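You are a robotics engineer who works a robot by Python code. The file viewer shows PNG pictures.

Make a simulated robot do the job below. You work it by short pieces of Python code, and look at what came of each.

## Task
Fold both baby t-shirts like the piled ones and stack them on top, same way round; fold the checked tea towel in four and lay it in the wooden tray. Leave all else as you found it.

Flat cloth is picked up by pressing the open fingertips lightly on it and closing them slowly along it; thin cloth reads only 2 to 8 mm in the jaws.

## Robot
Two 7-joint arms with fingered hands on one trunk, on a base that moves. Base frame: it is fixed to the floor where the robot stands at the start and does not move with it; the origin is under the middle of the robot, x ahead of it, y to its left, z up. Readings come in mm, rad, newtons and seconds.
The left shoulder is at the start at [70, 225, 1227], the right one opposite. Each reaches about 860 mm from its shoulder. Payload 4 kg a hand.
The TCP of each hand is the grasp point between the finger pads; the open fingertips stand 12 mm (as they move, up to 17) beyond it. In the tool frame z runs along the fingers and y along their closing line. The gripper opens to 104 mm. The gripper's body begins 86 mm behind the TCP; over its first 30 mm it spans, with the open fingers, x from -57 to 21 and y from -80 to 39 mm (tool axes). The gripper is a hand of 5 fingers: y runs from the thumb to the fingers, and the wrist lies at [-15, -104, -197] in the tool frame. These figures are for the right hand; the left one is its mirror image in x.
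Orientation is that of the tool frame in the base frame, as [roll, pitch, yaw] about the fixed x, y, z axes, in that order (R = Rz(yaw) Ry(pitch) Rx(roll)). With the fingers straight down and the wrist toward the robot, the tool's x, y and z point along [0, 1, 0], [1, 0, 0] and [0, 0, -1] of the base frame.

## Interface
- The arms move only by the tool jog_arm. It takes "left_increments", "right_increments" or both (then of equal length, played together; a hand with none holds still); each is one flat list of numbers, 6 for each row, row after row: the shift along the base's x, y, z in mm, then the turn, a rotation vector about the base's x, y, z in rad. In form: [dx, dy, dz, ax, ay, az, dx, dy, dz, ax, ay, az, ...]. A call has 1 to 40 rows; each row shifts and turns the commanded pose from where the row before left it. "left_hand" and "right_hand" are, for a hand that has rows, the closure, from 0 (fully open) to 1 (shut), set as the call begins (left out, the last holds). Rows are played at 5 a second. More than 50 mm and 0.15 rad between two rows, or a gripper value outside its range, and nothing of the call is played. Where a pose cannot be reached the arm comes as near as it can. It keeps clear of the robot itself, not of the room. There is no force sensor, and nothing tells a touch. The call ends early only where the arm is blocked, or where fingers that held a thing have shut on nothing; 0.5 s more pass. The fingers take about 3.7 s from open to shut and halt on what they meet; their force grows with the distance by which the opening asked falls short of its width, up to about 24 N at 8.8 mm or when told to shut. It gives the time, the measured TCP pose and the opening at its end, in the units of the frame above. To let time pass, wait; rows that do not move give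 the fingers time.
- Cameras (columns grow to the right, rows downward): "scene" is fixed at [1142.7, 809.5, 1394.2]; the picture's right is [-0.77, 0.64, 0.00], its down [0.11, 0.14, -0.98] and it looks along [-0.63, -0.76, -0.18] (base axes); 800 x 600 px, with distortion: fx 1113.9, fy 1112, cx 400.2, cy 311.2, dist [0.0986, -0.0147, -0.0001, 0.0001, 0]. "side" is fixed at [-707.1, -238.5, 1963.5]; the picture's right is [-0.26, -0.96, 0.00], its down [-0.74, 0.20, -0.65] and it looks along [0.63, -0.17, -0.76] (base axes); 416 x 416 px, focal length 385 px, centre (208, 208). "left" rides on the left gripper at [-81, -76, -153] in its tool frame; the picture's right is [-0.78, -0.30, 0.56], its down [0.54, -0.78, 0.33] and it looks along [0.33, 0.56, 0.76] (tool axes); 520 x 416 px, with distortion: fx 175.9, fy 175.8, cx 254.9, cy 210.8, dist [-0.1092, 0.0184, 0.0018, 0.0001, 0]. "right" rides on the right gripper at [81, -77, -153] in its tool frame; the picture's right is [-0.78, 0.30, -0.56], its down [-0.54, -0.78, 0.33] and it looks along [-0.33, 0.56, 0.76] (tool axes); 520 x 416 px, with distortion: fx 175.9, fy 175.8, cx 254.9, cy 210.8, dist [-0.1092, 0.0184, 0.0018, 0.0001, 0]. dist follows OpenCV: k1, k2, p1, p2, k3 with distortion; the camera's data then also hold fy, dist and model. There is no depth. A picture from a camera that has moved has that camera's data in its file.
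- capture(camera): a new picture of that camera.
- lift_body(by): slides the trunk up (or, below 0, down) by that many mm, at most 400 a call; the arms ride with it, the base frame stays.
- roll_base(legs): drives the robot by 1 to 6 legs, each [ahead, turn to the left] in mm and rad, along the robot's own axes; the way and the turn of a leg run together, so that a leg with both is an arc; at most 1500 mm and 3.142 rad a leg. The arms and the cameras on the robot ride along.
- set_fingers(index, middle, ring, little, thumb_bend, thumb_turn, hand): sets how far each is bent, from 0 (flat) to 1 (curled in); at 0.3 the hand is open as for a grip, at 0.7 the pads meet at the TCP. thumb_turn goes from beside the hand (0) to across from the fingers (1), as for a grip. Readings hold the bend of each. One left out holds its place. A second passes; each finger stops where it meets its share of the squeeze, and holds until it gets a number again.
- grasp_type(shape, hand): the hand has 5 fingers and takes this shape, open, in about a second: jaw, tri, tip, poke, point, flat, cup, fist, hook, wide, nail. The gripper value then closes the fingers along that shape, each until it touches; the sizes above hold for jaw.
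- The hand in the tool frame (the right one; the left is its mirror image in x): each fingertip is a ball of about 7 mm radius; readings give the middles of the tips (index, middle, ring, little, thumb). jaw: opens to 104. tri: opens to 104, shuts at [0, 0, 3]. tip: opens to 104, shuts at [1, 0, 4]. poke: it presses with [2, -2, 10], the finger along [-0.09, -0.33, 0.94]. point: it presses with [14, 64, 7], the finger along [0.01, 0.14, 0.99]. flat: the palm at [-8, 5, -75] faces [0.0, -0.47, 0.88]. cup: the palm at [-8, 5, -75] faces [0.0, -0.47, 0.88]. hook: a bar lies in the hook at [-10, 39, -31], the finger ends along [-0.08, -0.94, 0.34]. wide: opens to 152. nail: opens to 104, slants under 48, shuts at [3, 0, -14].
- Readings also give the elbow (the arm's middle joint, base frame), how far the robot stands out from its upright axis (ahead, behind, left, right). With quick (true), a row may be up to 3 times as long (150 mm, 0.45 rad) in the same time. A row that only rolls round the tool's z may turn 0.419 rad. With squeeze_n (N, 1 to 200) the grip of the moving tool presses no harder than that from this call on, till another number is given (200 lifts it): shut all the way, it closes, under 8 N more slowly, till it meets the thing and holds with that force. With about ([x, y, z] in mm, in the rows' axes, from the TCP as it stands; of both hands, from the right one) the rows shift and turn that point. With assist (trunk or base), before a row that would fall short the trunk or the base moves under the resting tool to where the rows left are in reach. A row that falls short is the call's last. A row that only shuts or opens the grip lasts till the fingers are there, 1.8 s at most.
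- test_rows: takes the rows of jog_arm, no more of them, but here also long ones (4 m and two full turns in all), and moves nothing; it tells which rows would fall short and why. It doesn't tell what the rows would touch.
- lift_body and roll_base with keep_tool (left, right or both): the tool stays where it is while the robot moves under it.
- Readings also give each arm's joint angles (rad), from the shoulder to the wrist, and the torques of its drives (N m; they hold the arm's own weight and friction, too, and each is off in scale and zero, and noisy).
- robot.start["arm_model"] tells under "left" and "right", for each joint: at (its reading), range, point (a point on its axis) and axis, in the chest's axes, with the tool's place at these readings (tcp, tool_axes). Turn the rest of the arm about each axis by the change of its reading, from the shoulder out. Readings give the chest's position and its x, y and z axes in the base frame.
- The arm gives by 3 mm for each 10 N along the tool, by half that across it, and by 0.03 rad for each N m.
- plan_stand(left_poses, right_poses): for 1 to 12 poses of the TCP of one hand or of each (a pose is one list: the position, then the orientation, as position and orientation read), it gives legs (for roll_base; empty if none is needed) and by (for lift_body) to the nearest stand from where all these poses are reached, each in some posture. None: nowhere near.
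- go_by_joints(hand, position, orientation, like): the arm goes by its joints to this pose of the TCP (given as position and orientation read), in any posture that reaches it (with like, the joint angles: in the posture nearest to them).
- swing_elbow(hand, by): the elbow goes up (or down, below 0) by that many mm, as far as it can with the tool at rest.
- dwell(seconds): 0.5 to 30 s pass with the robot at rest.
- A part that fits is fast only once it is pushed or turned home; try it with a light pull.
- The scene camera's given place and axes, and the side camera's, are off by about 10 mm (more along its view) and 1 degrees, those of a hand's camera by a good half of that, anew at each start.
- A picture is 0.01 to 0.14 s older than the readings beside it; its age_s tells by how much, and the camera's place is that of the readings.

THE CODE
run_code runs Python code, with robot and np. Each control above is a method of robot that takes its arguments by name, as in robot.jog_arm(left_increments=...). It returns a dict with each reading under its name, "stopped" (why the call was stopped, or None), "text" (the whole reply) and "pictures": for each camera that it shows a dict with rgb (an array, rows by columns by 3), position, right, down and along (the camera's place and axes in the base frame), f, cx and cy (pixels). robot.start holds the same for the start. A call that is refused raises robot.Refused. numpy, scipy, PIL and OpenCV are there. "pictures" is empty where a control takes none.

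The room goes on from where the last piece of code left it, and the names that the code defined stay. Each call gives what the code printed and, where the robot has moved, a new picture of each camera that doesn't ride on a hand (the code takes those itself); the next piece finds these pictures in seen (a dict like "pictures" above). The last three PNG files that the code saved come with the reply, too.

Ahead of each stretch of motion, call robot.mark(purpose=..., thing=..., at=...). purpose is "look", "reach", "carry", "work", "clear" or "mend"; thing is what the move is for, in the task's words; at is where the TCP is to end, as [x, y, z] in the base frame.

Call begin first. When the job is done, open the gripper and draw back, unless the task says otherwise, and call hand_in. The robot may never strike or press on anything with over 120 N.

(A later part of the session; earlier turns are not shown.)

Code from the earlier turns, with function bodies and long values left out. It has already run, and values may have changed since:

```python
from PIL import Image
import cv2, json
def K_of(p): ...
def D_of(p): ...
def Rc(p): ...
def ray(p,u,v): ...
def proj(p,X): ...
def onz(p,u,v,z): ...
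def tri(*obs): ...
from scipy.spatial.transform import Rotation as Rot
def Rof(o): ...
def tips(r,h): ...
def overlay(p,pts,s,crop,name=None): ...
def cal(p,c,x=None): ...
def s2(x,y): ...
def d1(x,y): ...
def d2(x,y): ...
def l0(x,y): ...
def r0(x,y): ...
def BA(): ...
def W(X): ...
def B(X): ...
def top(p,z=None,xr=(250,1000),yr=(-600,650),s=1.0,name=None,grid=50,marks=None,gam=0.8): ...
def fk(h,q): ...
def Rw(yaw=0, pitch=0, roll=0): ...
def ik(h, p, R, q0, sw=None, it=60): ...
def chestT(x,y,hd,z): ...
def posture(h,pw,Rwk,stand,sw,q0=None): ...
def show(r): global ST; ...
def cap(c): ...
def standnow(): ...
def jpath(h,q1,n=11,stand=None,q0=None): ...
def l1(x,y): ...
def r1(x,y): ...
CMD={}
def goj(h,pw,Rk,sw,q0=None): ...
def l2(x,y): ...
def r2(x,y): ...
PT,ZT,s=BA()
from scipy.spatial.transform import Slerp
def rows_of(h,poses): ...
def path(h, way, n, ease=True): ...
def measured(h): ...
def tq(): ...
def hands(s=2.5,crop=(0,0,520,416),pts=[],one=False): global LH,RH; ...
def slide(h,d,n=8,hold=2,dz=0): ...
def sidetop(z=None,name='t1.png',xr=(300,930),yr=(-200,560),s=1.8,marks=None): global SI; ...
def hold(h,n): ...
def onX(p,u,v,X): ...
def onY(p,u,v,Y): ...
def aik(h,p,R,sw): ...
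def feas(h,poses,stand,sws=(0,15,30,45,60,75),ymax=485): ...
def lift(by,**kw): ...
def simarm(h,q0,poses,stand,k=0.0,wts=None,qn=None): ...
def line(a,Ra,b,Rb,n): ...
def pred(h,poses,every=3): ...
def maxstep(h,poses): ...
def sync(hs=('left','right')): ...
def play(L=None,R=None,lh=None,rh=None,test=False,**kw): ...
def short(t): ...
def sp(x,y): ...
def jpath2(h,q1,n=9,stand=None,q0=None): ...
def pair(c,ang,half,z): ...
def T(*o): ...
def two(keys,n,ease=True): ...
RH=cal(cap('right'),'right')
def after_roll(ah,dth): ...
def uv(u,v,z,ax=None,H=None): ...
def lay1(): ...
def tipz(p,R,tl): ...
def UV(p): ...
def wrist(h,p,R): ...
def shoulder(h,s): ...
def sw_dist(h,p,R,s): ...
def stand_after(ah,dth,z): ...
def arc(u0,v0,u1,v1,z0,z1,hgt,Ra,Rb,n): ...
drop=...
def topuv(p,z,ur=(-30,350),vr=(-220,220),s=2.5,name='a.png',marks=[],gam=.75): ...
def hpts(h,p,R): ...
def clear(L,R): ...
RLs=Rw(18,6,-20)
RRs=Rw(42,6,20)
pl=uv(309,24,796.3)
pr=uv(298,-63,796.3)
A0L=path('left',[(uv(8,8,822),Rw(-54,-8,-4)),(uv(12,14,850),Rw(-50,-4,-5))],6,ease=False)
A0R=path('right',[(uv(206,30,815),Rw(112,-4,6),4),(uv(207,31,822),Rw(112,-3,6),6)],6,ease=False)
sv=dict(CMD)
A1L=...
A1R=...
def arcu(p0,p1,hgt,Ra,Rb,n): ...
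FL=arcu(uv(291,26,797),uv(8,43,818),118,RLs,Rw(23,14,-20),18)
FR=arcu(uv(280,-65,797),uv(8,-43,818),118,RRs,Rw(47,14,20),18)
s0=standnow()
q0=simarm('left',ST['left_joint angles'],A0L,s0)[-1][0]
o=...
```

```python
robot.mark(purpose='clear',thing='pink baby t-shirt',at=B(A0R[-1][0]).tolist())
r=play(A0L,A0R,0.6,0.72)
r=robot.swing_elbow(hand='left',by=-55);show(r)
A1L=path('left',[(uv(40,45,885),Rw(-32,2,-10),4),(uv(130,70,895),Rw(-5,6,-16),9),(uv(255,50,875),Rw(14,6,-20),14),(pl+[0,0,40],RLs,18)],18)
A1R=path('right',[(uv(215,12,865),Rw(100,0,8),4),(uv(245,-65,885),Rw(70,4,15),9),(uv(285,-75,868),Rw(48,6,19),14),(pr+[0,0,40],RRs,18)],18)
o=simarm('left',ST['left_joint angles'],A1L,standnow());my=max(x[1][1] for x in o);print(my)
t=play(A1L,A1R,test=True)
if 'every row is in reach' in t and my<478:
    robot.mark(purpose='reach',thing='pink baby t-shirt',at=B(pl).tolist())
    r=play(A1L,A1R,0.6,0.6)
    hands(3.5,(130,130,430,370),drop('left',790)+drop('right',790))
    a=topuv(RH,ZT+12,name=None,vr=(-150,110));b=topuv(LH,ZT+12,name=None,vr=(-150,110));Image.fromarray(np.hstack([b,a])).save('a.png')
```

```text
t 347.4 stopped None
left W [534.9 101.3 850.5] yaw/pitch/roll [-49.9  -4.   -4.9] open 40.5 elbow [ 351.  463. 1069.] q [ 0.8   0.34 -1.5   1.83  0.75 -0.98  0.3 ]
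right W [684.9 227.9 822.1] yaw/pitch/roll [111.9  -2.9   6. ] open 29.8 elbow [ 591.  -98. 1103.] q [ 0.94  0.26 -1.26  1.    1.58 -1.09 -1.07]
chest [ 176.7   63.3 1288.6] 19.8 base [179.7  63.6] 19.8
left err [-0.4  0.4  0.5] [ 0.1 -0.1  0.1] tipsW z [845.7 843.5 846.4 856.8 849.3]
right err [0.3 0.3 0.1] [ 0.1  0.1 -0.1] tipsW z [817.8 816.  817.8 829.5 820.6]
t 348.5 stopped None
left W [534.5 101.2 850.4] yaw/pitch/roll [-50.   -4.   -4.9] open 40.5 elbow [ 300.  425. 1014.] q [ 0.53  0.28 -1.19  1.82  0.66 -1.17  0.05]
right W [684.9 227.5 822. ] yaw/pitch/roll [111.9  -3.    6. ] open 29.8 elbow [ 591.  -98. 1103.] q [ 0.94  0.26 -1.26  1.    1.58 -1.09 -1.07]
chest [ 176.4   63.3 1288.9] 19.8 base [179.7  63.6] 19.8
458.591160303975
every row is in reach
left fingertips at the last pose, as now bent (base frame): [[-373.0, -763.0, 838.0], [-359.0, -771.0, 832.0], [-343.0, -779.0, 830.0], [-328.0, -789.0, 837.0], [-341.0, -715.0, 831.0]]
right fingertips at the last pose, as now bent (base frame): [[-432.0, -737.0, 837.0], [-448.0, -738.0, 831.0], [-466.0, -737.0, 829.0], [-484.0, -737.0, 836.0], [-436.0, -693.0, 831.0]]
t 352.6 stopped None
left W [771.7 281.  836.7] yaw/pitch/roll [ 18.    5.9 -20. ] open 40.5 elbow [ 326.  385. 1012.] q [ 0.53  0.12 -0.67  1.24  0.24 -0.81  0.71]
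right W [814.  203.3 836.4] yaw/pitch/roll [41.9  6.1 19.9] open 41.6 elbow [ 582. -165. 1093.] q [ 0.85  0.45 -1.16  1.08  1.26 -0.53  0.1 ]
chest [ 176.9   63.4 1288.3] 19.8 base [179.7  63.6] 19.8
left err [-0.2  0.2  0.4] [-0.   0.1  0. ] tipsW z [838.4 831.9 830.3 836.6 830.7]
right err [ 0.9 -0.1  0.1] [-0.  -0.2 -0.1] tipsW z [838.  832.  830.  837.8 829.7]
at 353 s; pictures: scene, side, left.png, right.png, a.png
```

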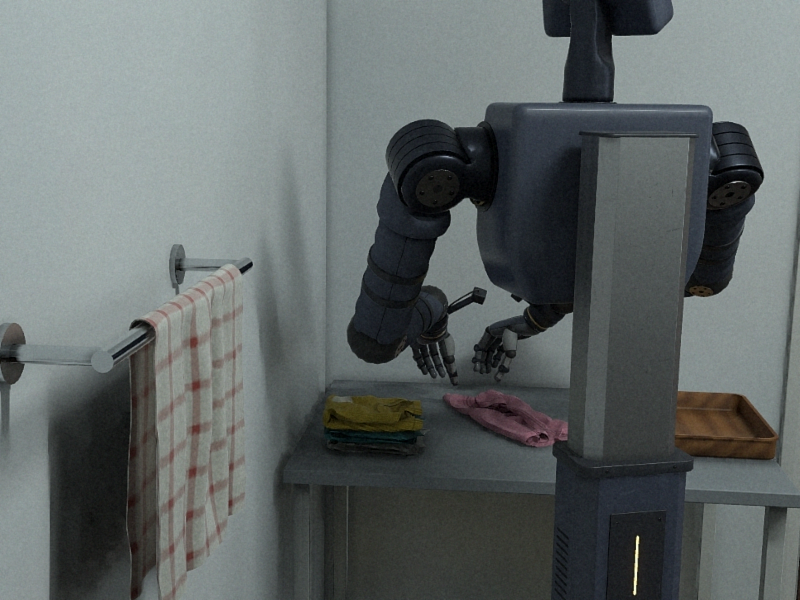

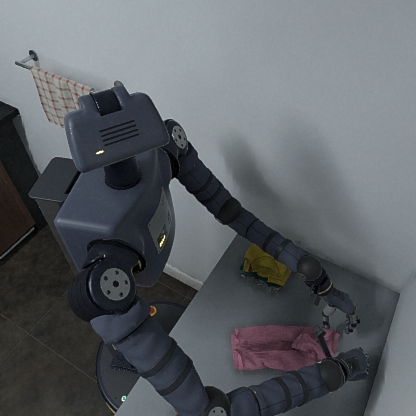

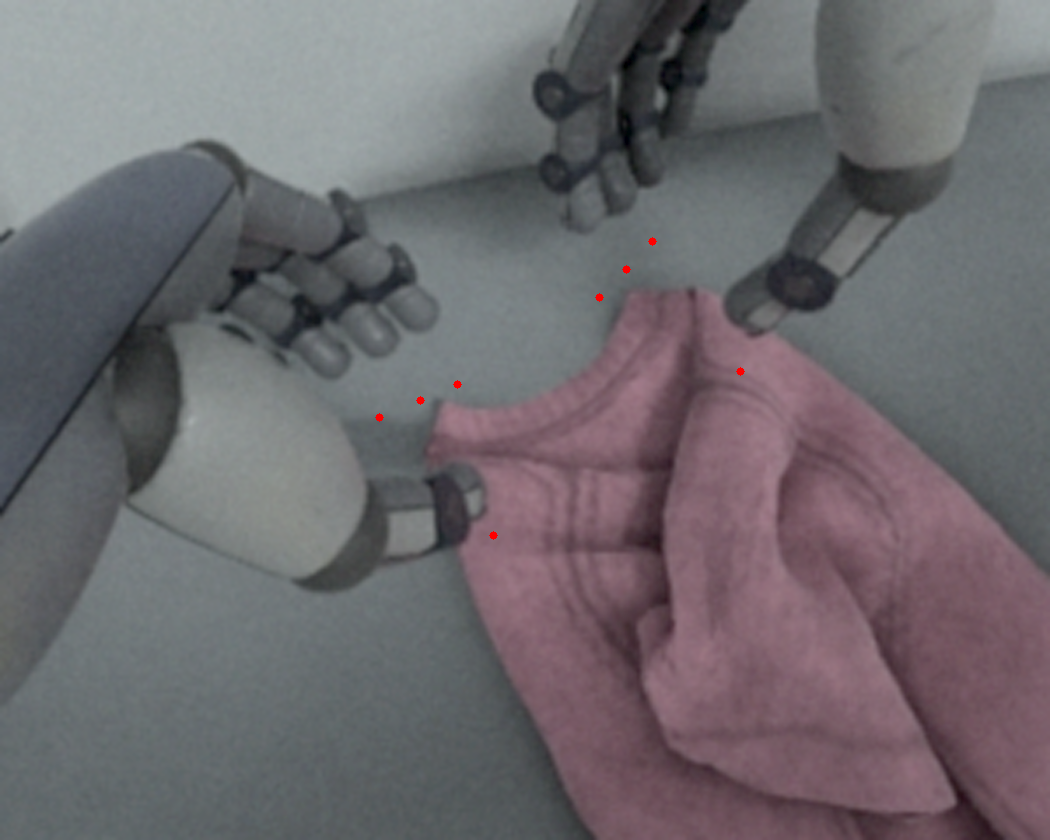

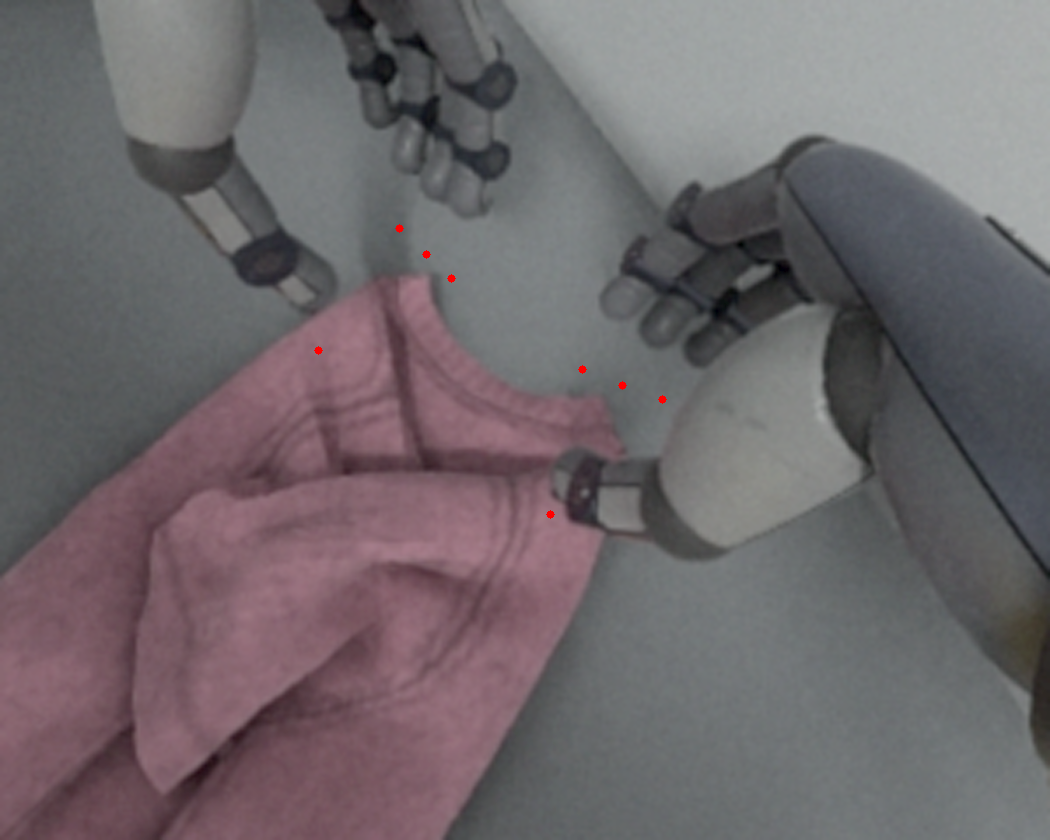

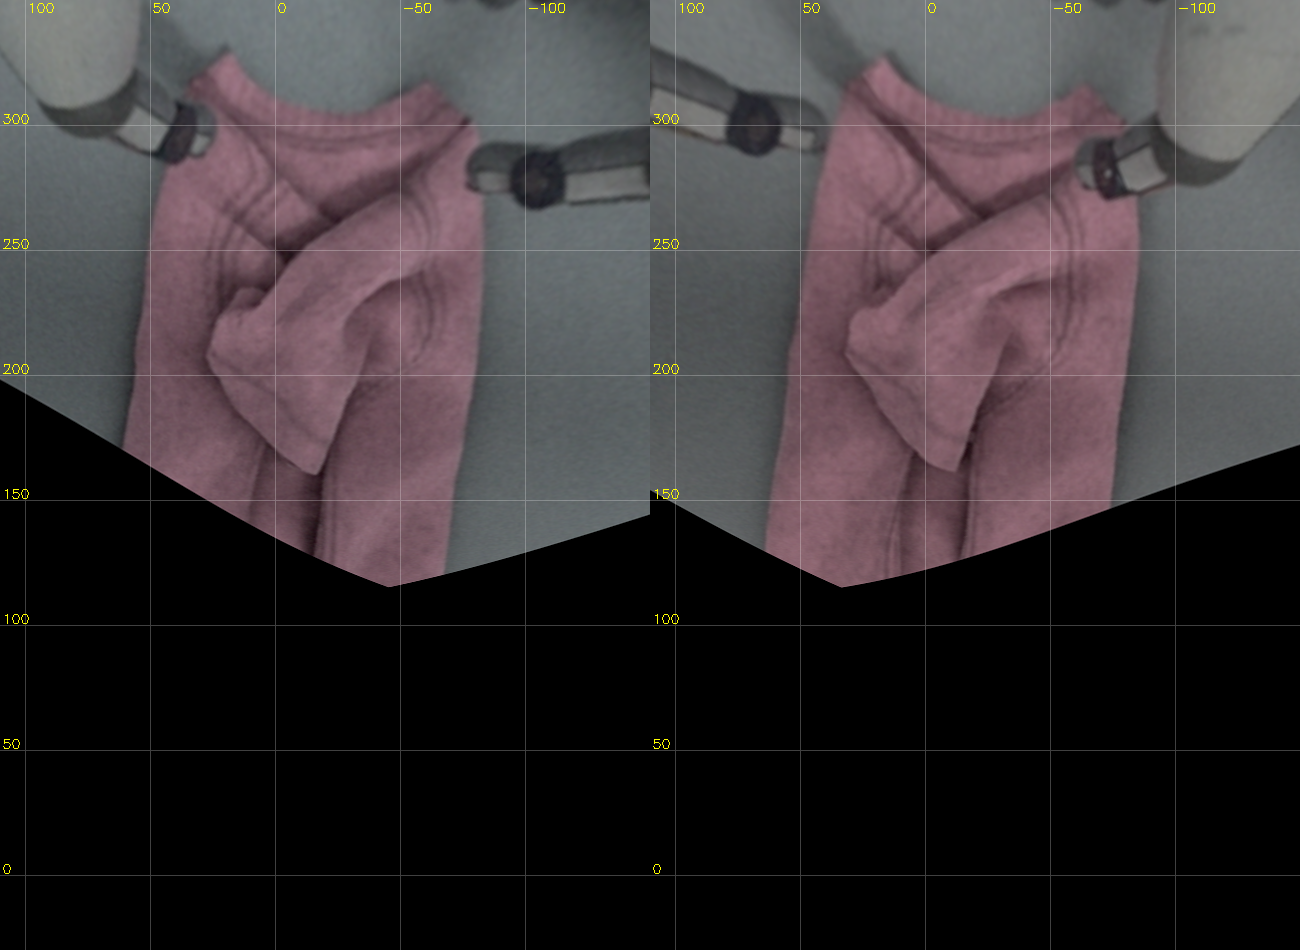

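```python
pl=uv(310,21,796.3);pr=uv(299,-64,796.3)
r=play(path('left',[(pl,RLs)],5),path('right',[(pr,RRs)],5),0.6,0.6)
r=play(slide('left',-18,8,2,dz=0.8),slide('right',-18,8,2,dz=0.8),1.0,1.0)
hands(3.5,(130,130,430,370));print(UV(CMD['left'][0]),UV(CMD['right'][0]))
```

```text
t 354.1 stopped None
left W [773.9 279.  797.9] yaw/pitch/roll [ 18.   6. -20.] open 40.5 elbow [ 330.  373. 1011.] q [ 0.52  0.08 -0.68  1.1   0.22 -0.68  0.7 ]
right W [815.7 202.7 797.4] yaw/pitch/roll [41.9  6.  19.8] open 41.8 elbow [ 573. -144. 1078.] q [ 0.81  0.38 -1.13  0.92  1.38 -0.48 -0.11]
chest [ 176.2   63.3 1288.4] 19.8 base [179.7  63.6] 19.8
left err [-0.6  0.1  1.6] [ 0. -0.  0.] tipsW z [799.6 793.2 791.5 797.9 792.3]
right err [ 1.1 -0.5  1.1] [-0.1 -0.1 -0.1] tipsW z [798.9 793.  791.  798.7 791.6]
t 356.5 stopped None
left W [756.7 273.2 798.2] yaw/pitch/roll [ 18.   6. -20.] open 0.0 elbow [ 314.  378. 1003.] q [ 0.48  0.11 -0.69  1.19  0.19 -0.71  0.74]
right W [802.5 190.7 797.7] yaw/pitch/roll [41.9  6.1 19.8] open 0.0 elbow [ 569. -166. 1076.] q [ 0.78  0.44 -1.14  1.03  1.31 -0.47 -0.01]
chest [ 176.3   63.4 1288.3] 19.8 base [179.7  63.6] 19.8
left err [-0.7 -0.1  1.1] [ 0. -0.  0.] tipsW z [796.8 790.7 788.6 794.6 793.9]
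right err [ 1.3 -0.4  0.6] [-0.1 -0.2 -0.1] tipsW z [796.5 790.8 788.2 794.6 793. ]
[292.8  26.4] [281.1 -66.1]
at 357 s; pictures: scene, side, left.png, right.png
```

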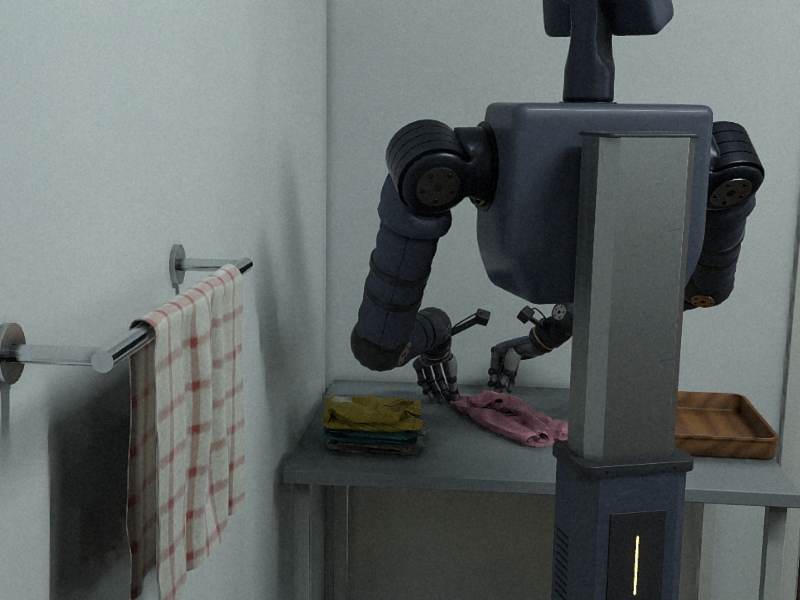

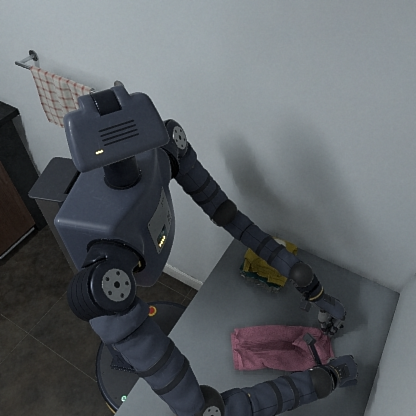

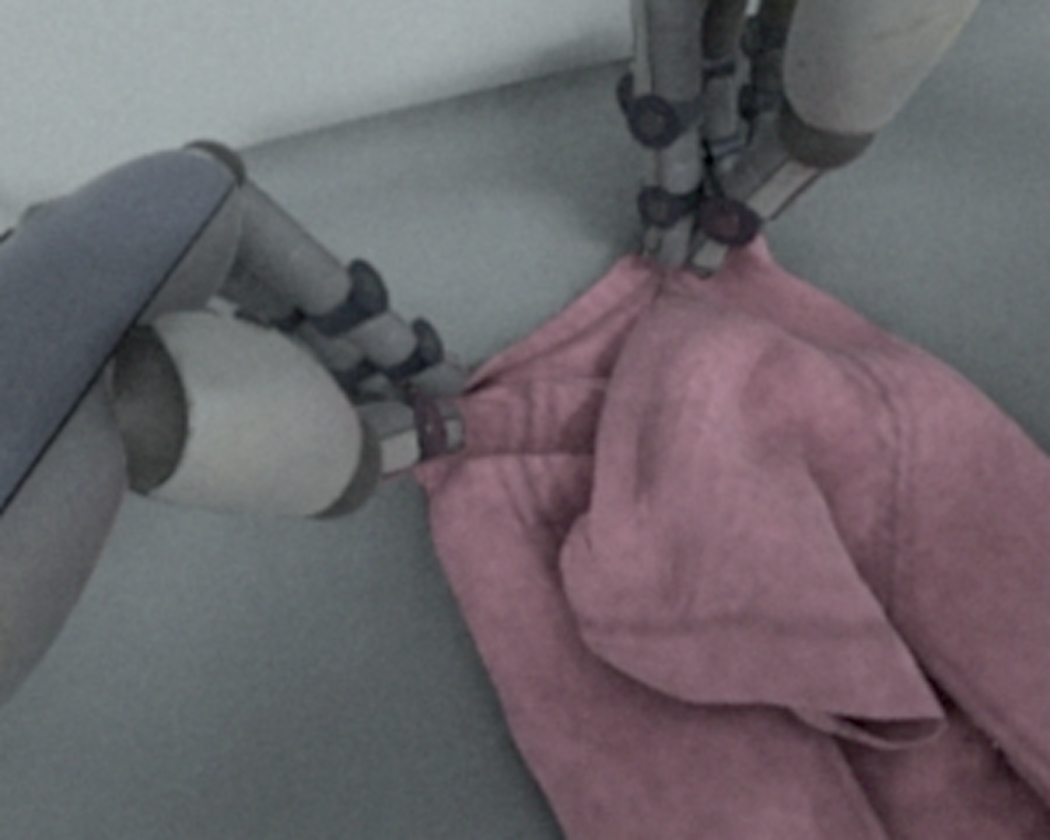

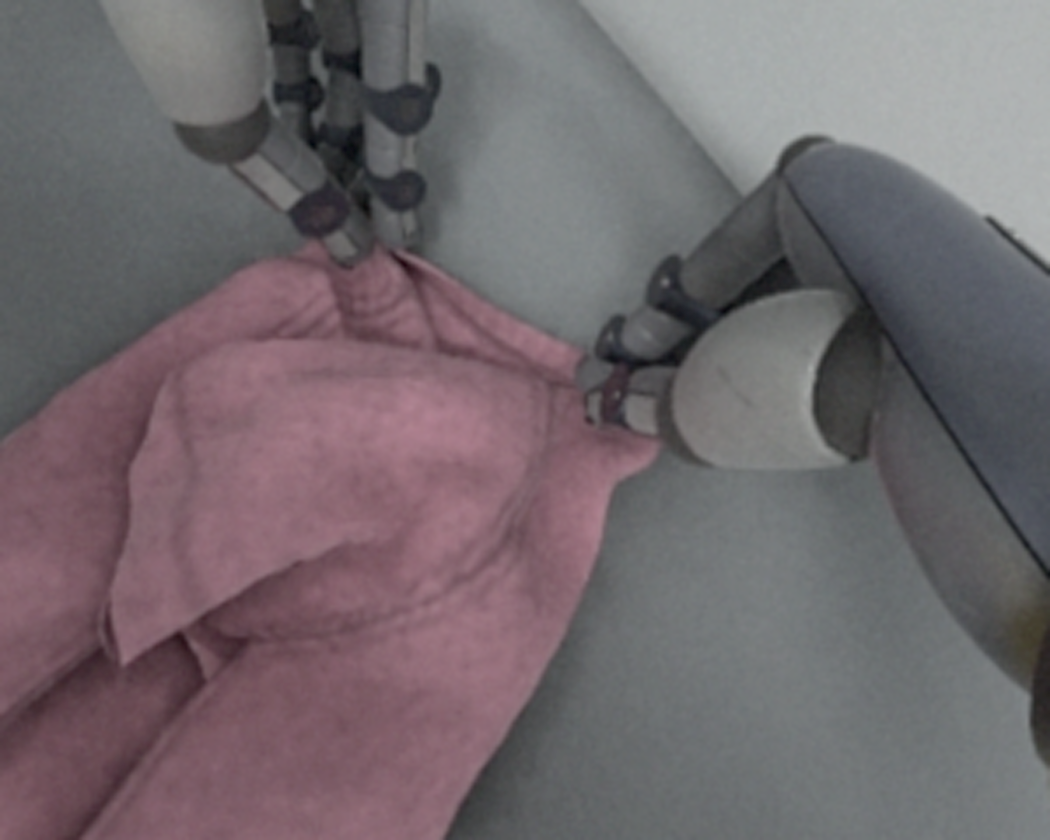

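```python
FL=arcu(CMD['left'][0],uv(12,46,824),116,RLs,Rw(23,14,-20),20);FR=arcu(CMD['right'][0],uv(14,-46,824),116,RRs,Rw(47,14,20),20)
print(maxstep('left',FL),clear(FL,FR));pred('left',FL,5)
t=play(FL,FR,test=True)
if 'every row is in reach' in t:
    robot.mark(purpose='work',thing='pink baby t-shirt',at=B(FL[-1][0]).tolist())
    r=play(FL,FR,1.0,1.0)
    hands(2.2);SI=cal(cap('side'),'side');topuv(SI,ZT+15,name='c.png',ur=(-80,250),vr=(-150,150),s=3)
```

```text
(np.float64(24.0), np.float64(0.01)) [32. 33. 33. 33. 34. 34. 35. 35. 36. 36. 37. 37. 38. 38. 39. 39. 40. 40. 40. 41.]
    left 4 [724. 253. 872.] E [284. 383. 991.] [ 0.39  0.16 -0.68  1.57  0.1  -0.97  0.82]
    left 9 [637. 200. 927.] E [228. 363. 970.] [ 0.2   0.16 -0.75  1.99 -0.12 -1.22  0.93]
    left 14 [551. 148. 888.] E [139. 336. 961.] [-0.08  0.18 -0.9   2.09 -0.48 -1.14  1.09]
    left 19 [517. 127. 824.] E [ 97. 324. 966.] [-0.21  0.19 -0.95  1.93 -0.73 -0.95  1.28]
every row is in reach
left fingertips at the last pose, as now bent (base frame): [[-287.0, -453.0, 824.0], [-273.0, -460.0, 818.0], [-256.0, -465.0, 815.0], [-239.0, -472.0, 822.0], [-278.0, -445.0, 819.0]]
right fingertips at the last pose, as now bent (base frame): [[-363.0, -442.0, 823.0], [-382.0, -441.0, 816.0], [-398.0, -442.0, 815.0], [-416.0, -443.0, 821.0], [-372.0, -440.0, 822.0]]
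t 361.9 stopped None
left W [516.2 126.8 824.7] yaw/pitch/roll [ 22.9  14.1 -20.1] open 0.0 elbow [115. 348. 966.] q [-0.13  0.25 -1.04  1.94 -0.72 -1.01  1.38]
right W [572.5  53.1 823.7] yaw/pitch/roll [47.1 14.1 20.1] open 0.0 elbow [ 435. -372. 1104.] q [ 0.07  1.02 -0.94  1.99  0.35 -0.25  0.76]
chest [ 176.4   63.3 1288.6] 19.8 base [179.7  63.6] 19.8
left err [-0.6 -0.3  0.7] [-0.1 -0.1 -0.1] tipsW z [823.9 817.6 815.2 821.3 820.2]
right err [ 0.9 -0.1 -0.3] [0.2 0.  0.1] tipsW z [822.8 816.7 814.  821.6 821.6]
at 363 s; pictures: scene, side, left.png, right.png, c.png
```

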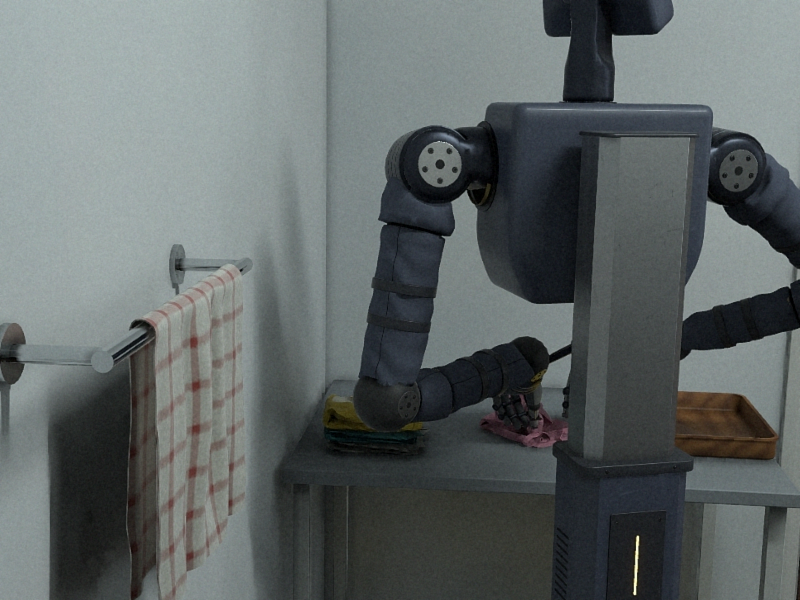

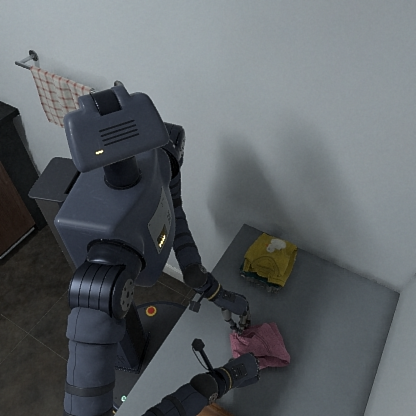

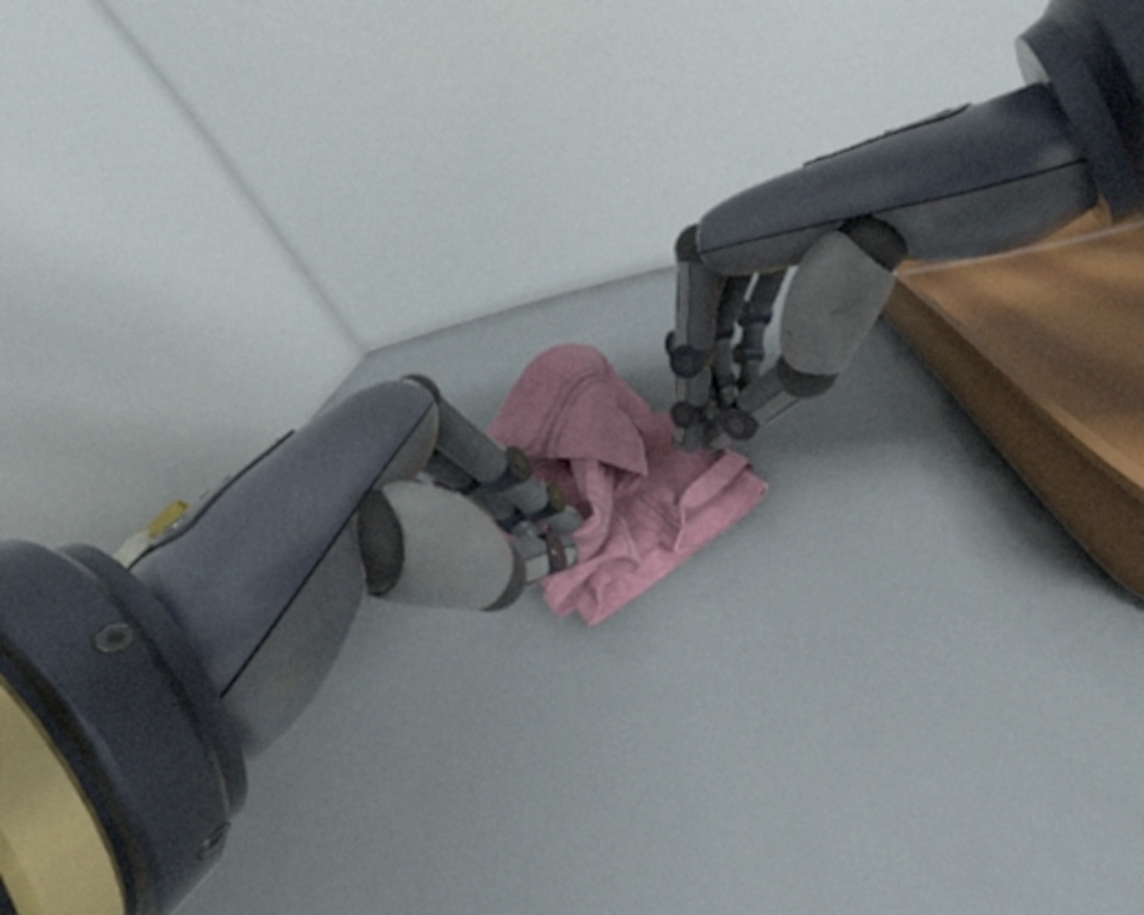

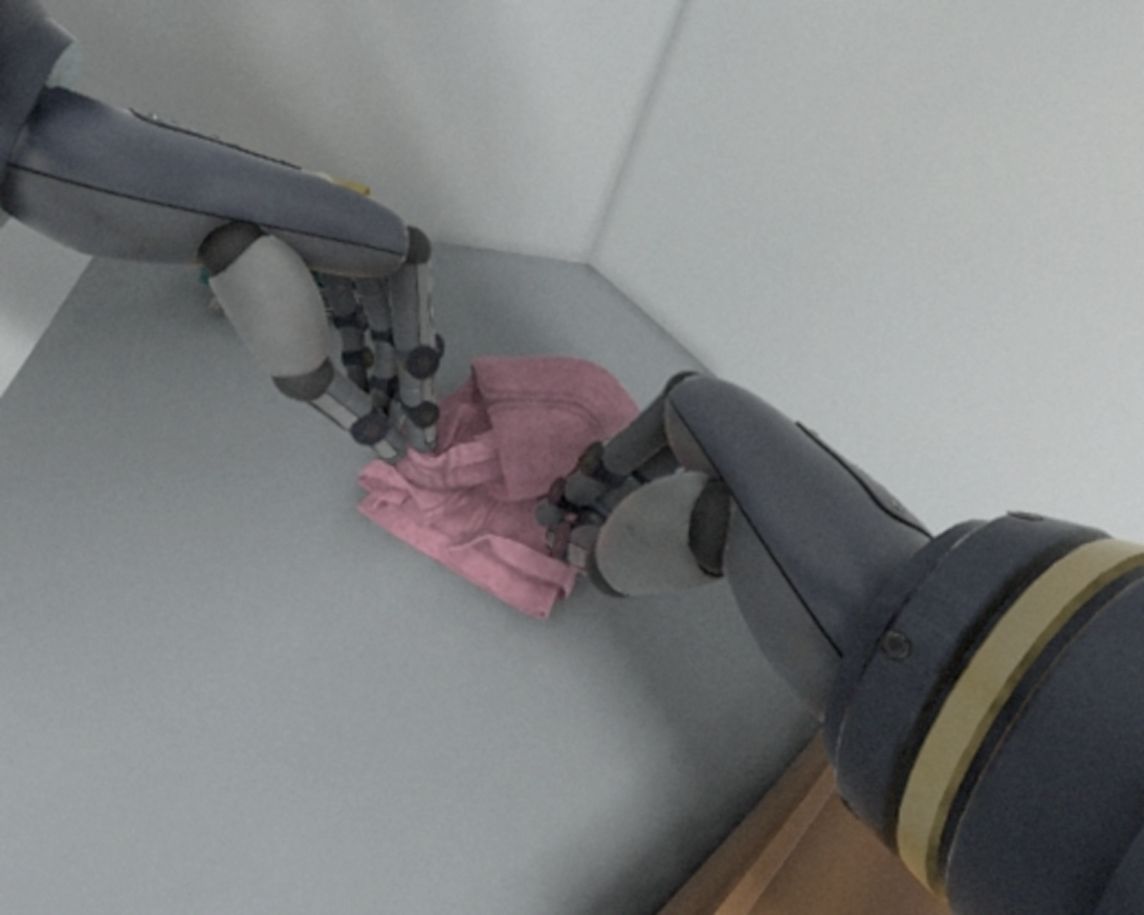

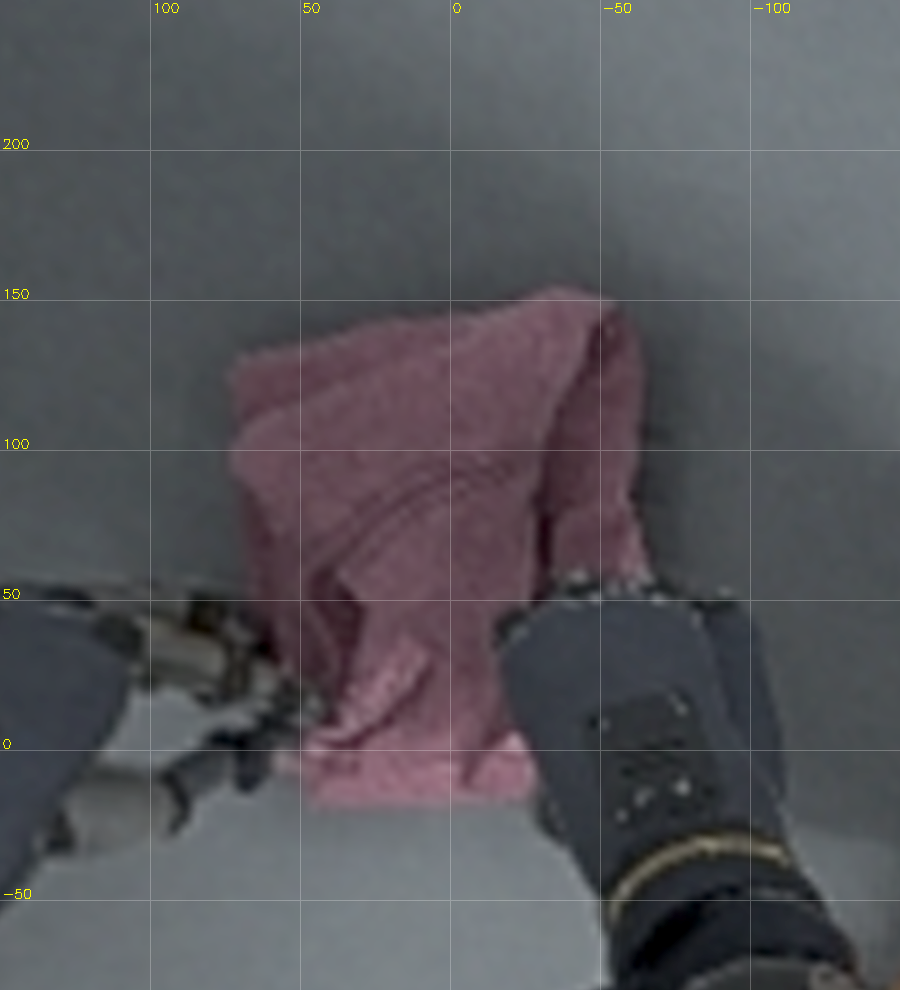

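```python
overlay(LH,[],8,(210,145,360,295),'a.png');overlay(RH,[],8,(150,145,300,295),'b.png')
SC=cal(cap('scene'),'scene');a=overlay(SC,[],9,(465,375,580,455));b=overlay(SI,[],12,(215,305,305,385));
Image.fromarray(np.vstack([cv2.resize(a,(1080,751)),b])).save('c.png')
```

```text
at 366 s; pictures: a.png, b.png, c.png
```

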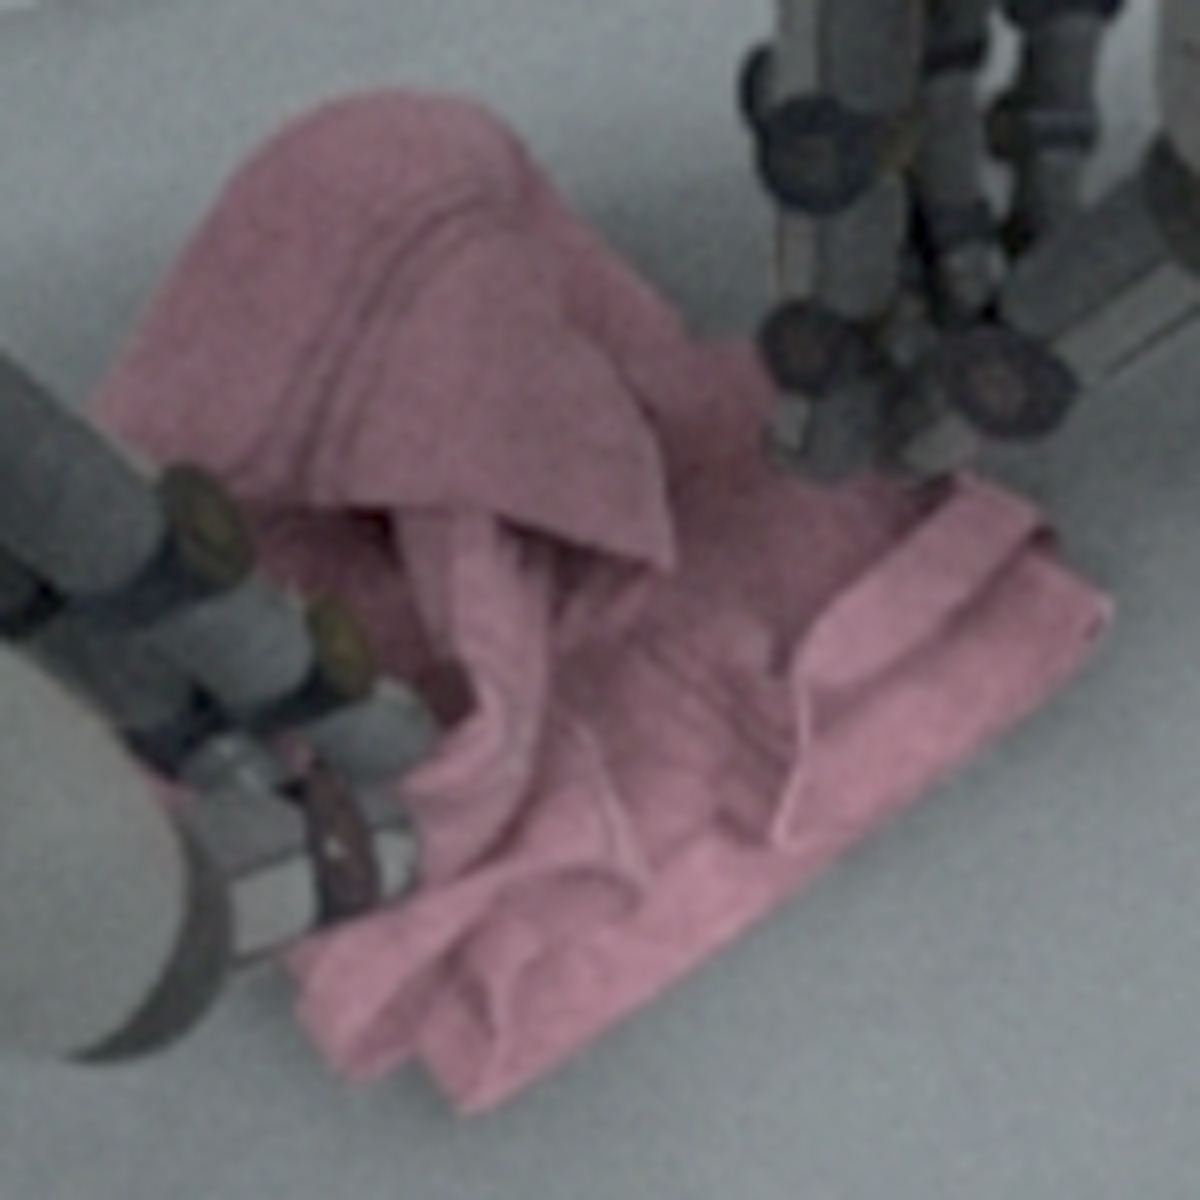

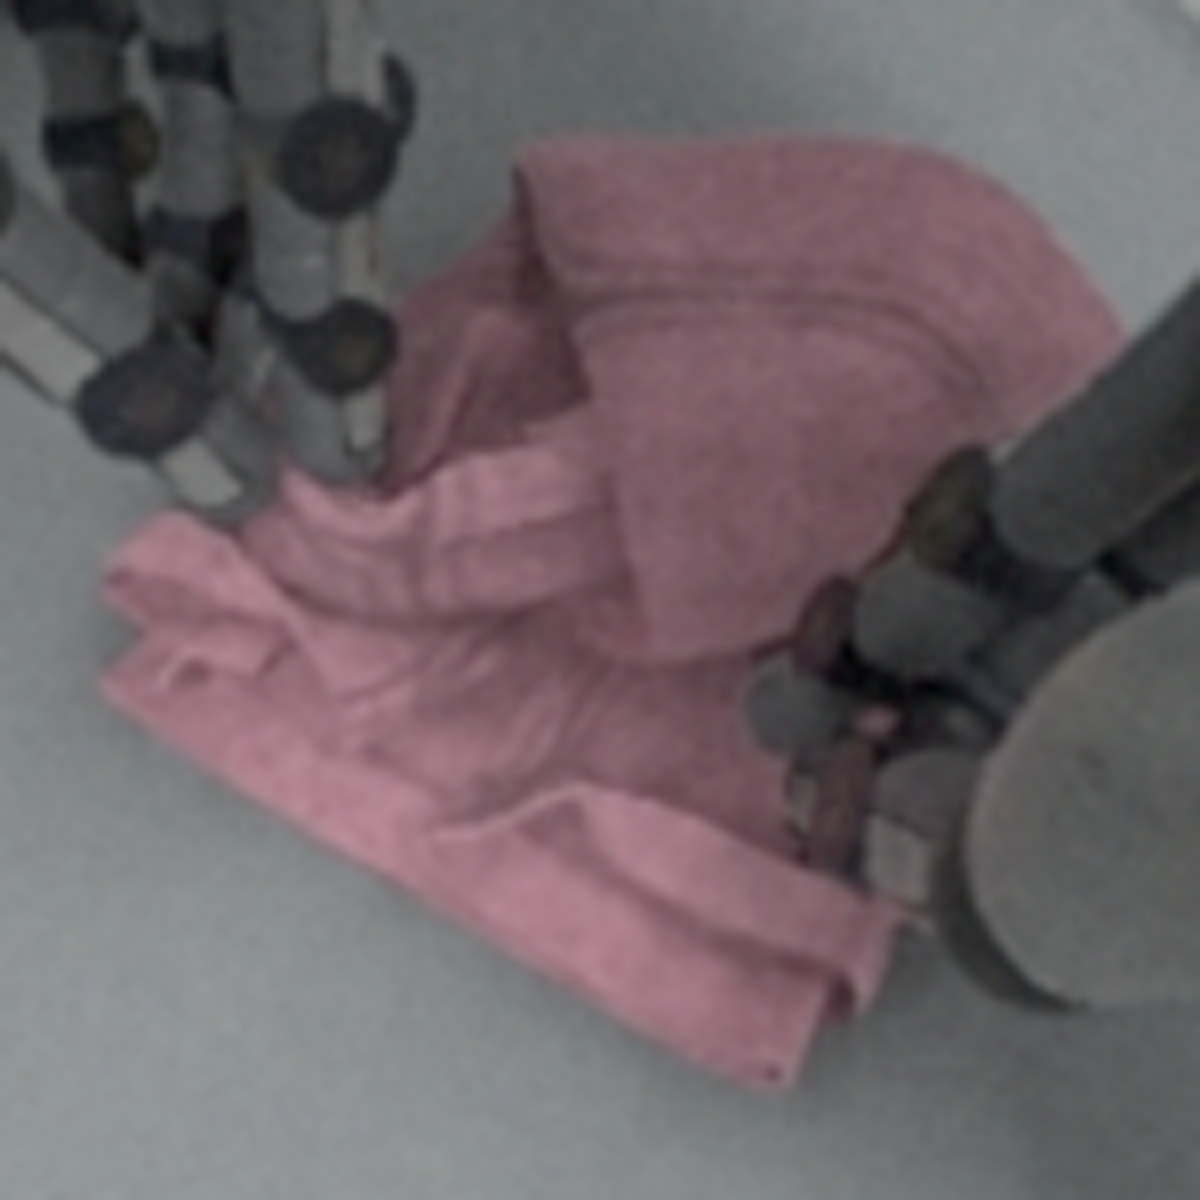

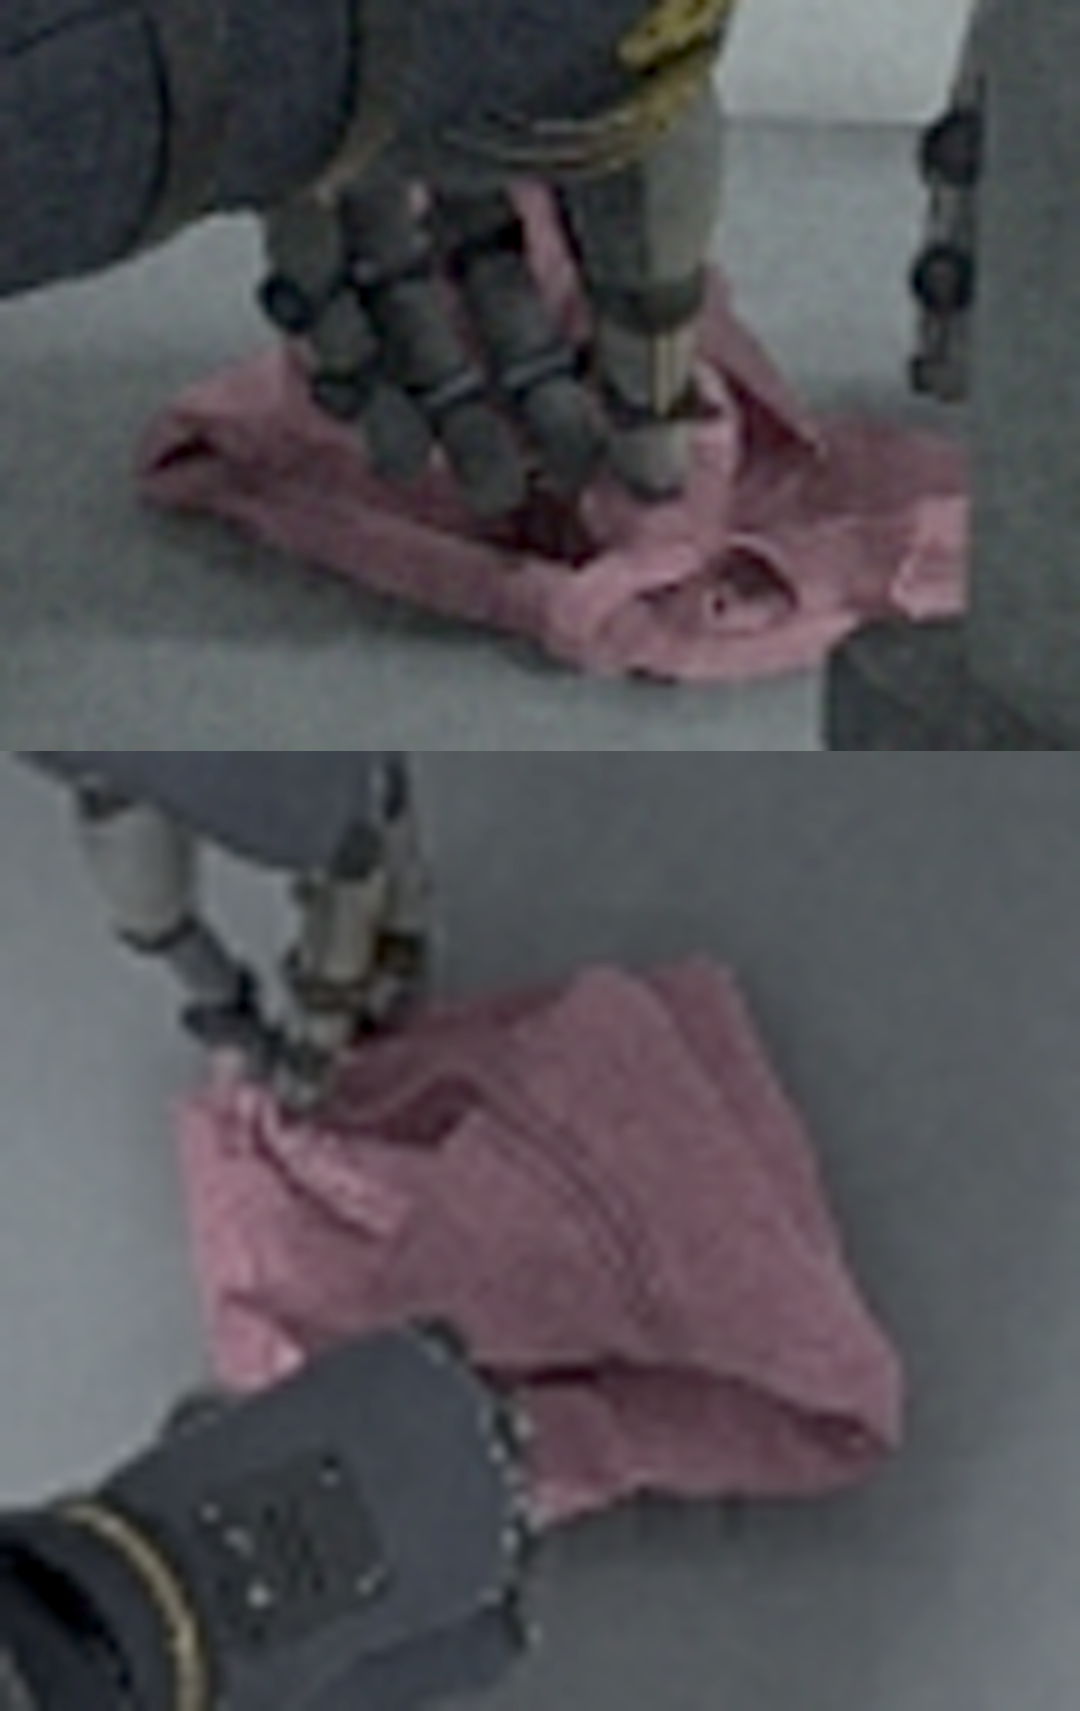

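```python
BL=arcu(CMD['left'][0],uv(297,27,806),112,CMD['left'][1],RLs,20)
BR=path('right',[(uv(20,-70,870),Rw(47,12,19),4),(uv(110,-115,925),Rw(47,9,16),10),(uv(255,-115,885),Rw(44,6,12),20)],20)
print(maxstep('left',BL),maxstep('right',BR),clear(BL,BR));pred('left',BL,5)
t=play(BL,BR,test=True)
if 'every row is in reach' in t:
    robot.mark(purpose='mend',thing='pink baby t-shirt',at=B(BL[-1][0]).tolist())
    r=play(BL,BR,1.0,0.6)
    hands(2.2);SI=cal(cap('side'),'side');topuv(SI,ZT+12,name='c.png',vr=(-180,150))
```

```text
(np.float64(24.1), np.float64(0.01)) (np.float64(27.1), np.float64(0.015)) [ 43.  47.  53.  59.  64.  69.  75.  82.  88.  94.  97.  99. 100. 100.  99.  98.  96.  93.  91.  88.]
    left 4 [551. 148. 887.] E [155. 359. 964.] [-0.    0.23 -0.98  2.08 -0.47 -1.18  1.18]
    left 9 [639. 202. 927.] E [238. 386. 978.] [ 0.26  0.22 -0.81  1.99 -0.1  -1.23  1.02]
    left 14 [726. 255. 876.] E [ 292.  403. 1001.] [ 0.45  0.21 -0.75  1.57  0.13 -0.97  0.9 ]
    left 19 [760. 276. 806.] E [ 320.  393. 1012.] [ 0.53  0.15 -0.77  1.2   0.22 -0.71  0.81]
every row is in reach
left fingertips at the last pose, as now bent (base frame): [[-358.0, -730.0, 805.0], [-342.0, -737.0, 799.0], [-326.0, -743.0, 797.0], [-310.0, -753.0, 803.0], [-346.0, -723.0, 803.0]]
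right fingertips at the last pose, as now bent (base frame): [[-474.0, -670.0, 882.0], [-492.0, -668.0, 879.0], [-509.0, -668.0, 879.0], [-526.0, -668.0, 888.0], [-482.0, -662.0, 884.0]]
t 372.5 stopped None
left W [760.3 276.3 806.3] yaw/pitch/roll [ 17.8   6.  -19.9] open 0.0 elbow [ 320.  394. 1012.] q [ 0.52  0.16 -0.77  1.2   0.22 -0.72  0.81]
right W [809.6 137.  885.1] yaw/pitch/roll [44.2  5.7 12. ] open 42.2 elbow [ 583. -237. 1125.] q [ 0.88  0.69 -1.2   1.41  1.08 -0.63  0.3 ]
chest [ 176.9   63.6 1288.6] 19.8 base [179.7  63.6] 19.8
left err [-0.1  0.1  0.3] [ 0.1  0.  -0.2] tipsW z [804.7 798.8 796.8 802.8 802.8]
right err [1.5 0.9 0.1] [-0.2  0.2  0.2] tipsW z [885.5 881.7 881.6 890.6 879.7]
at 373 s; pictures: scene, side, left.png, right.png, c.png
```

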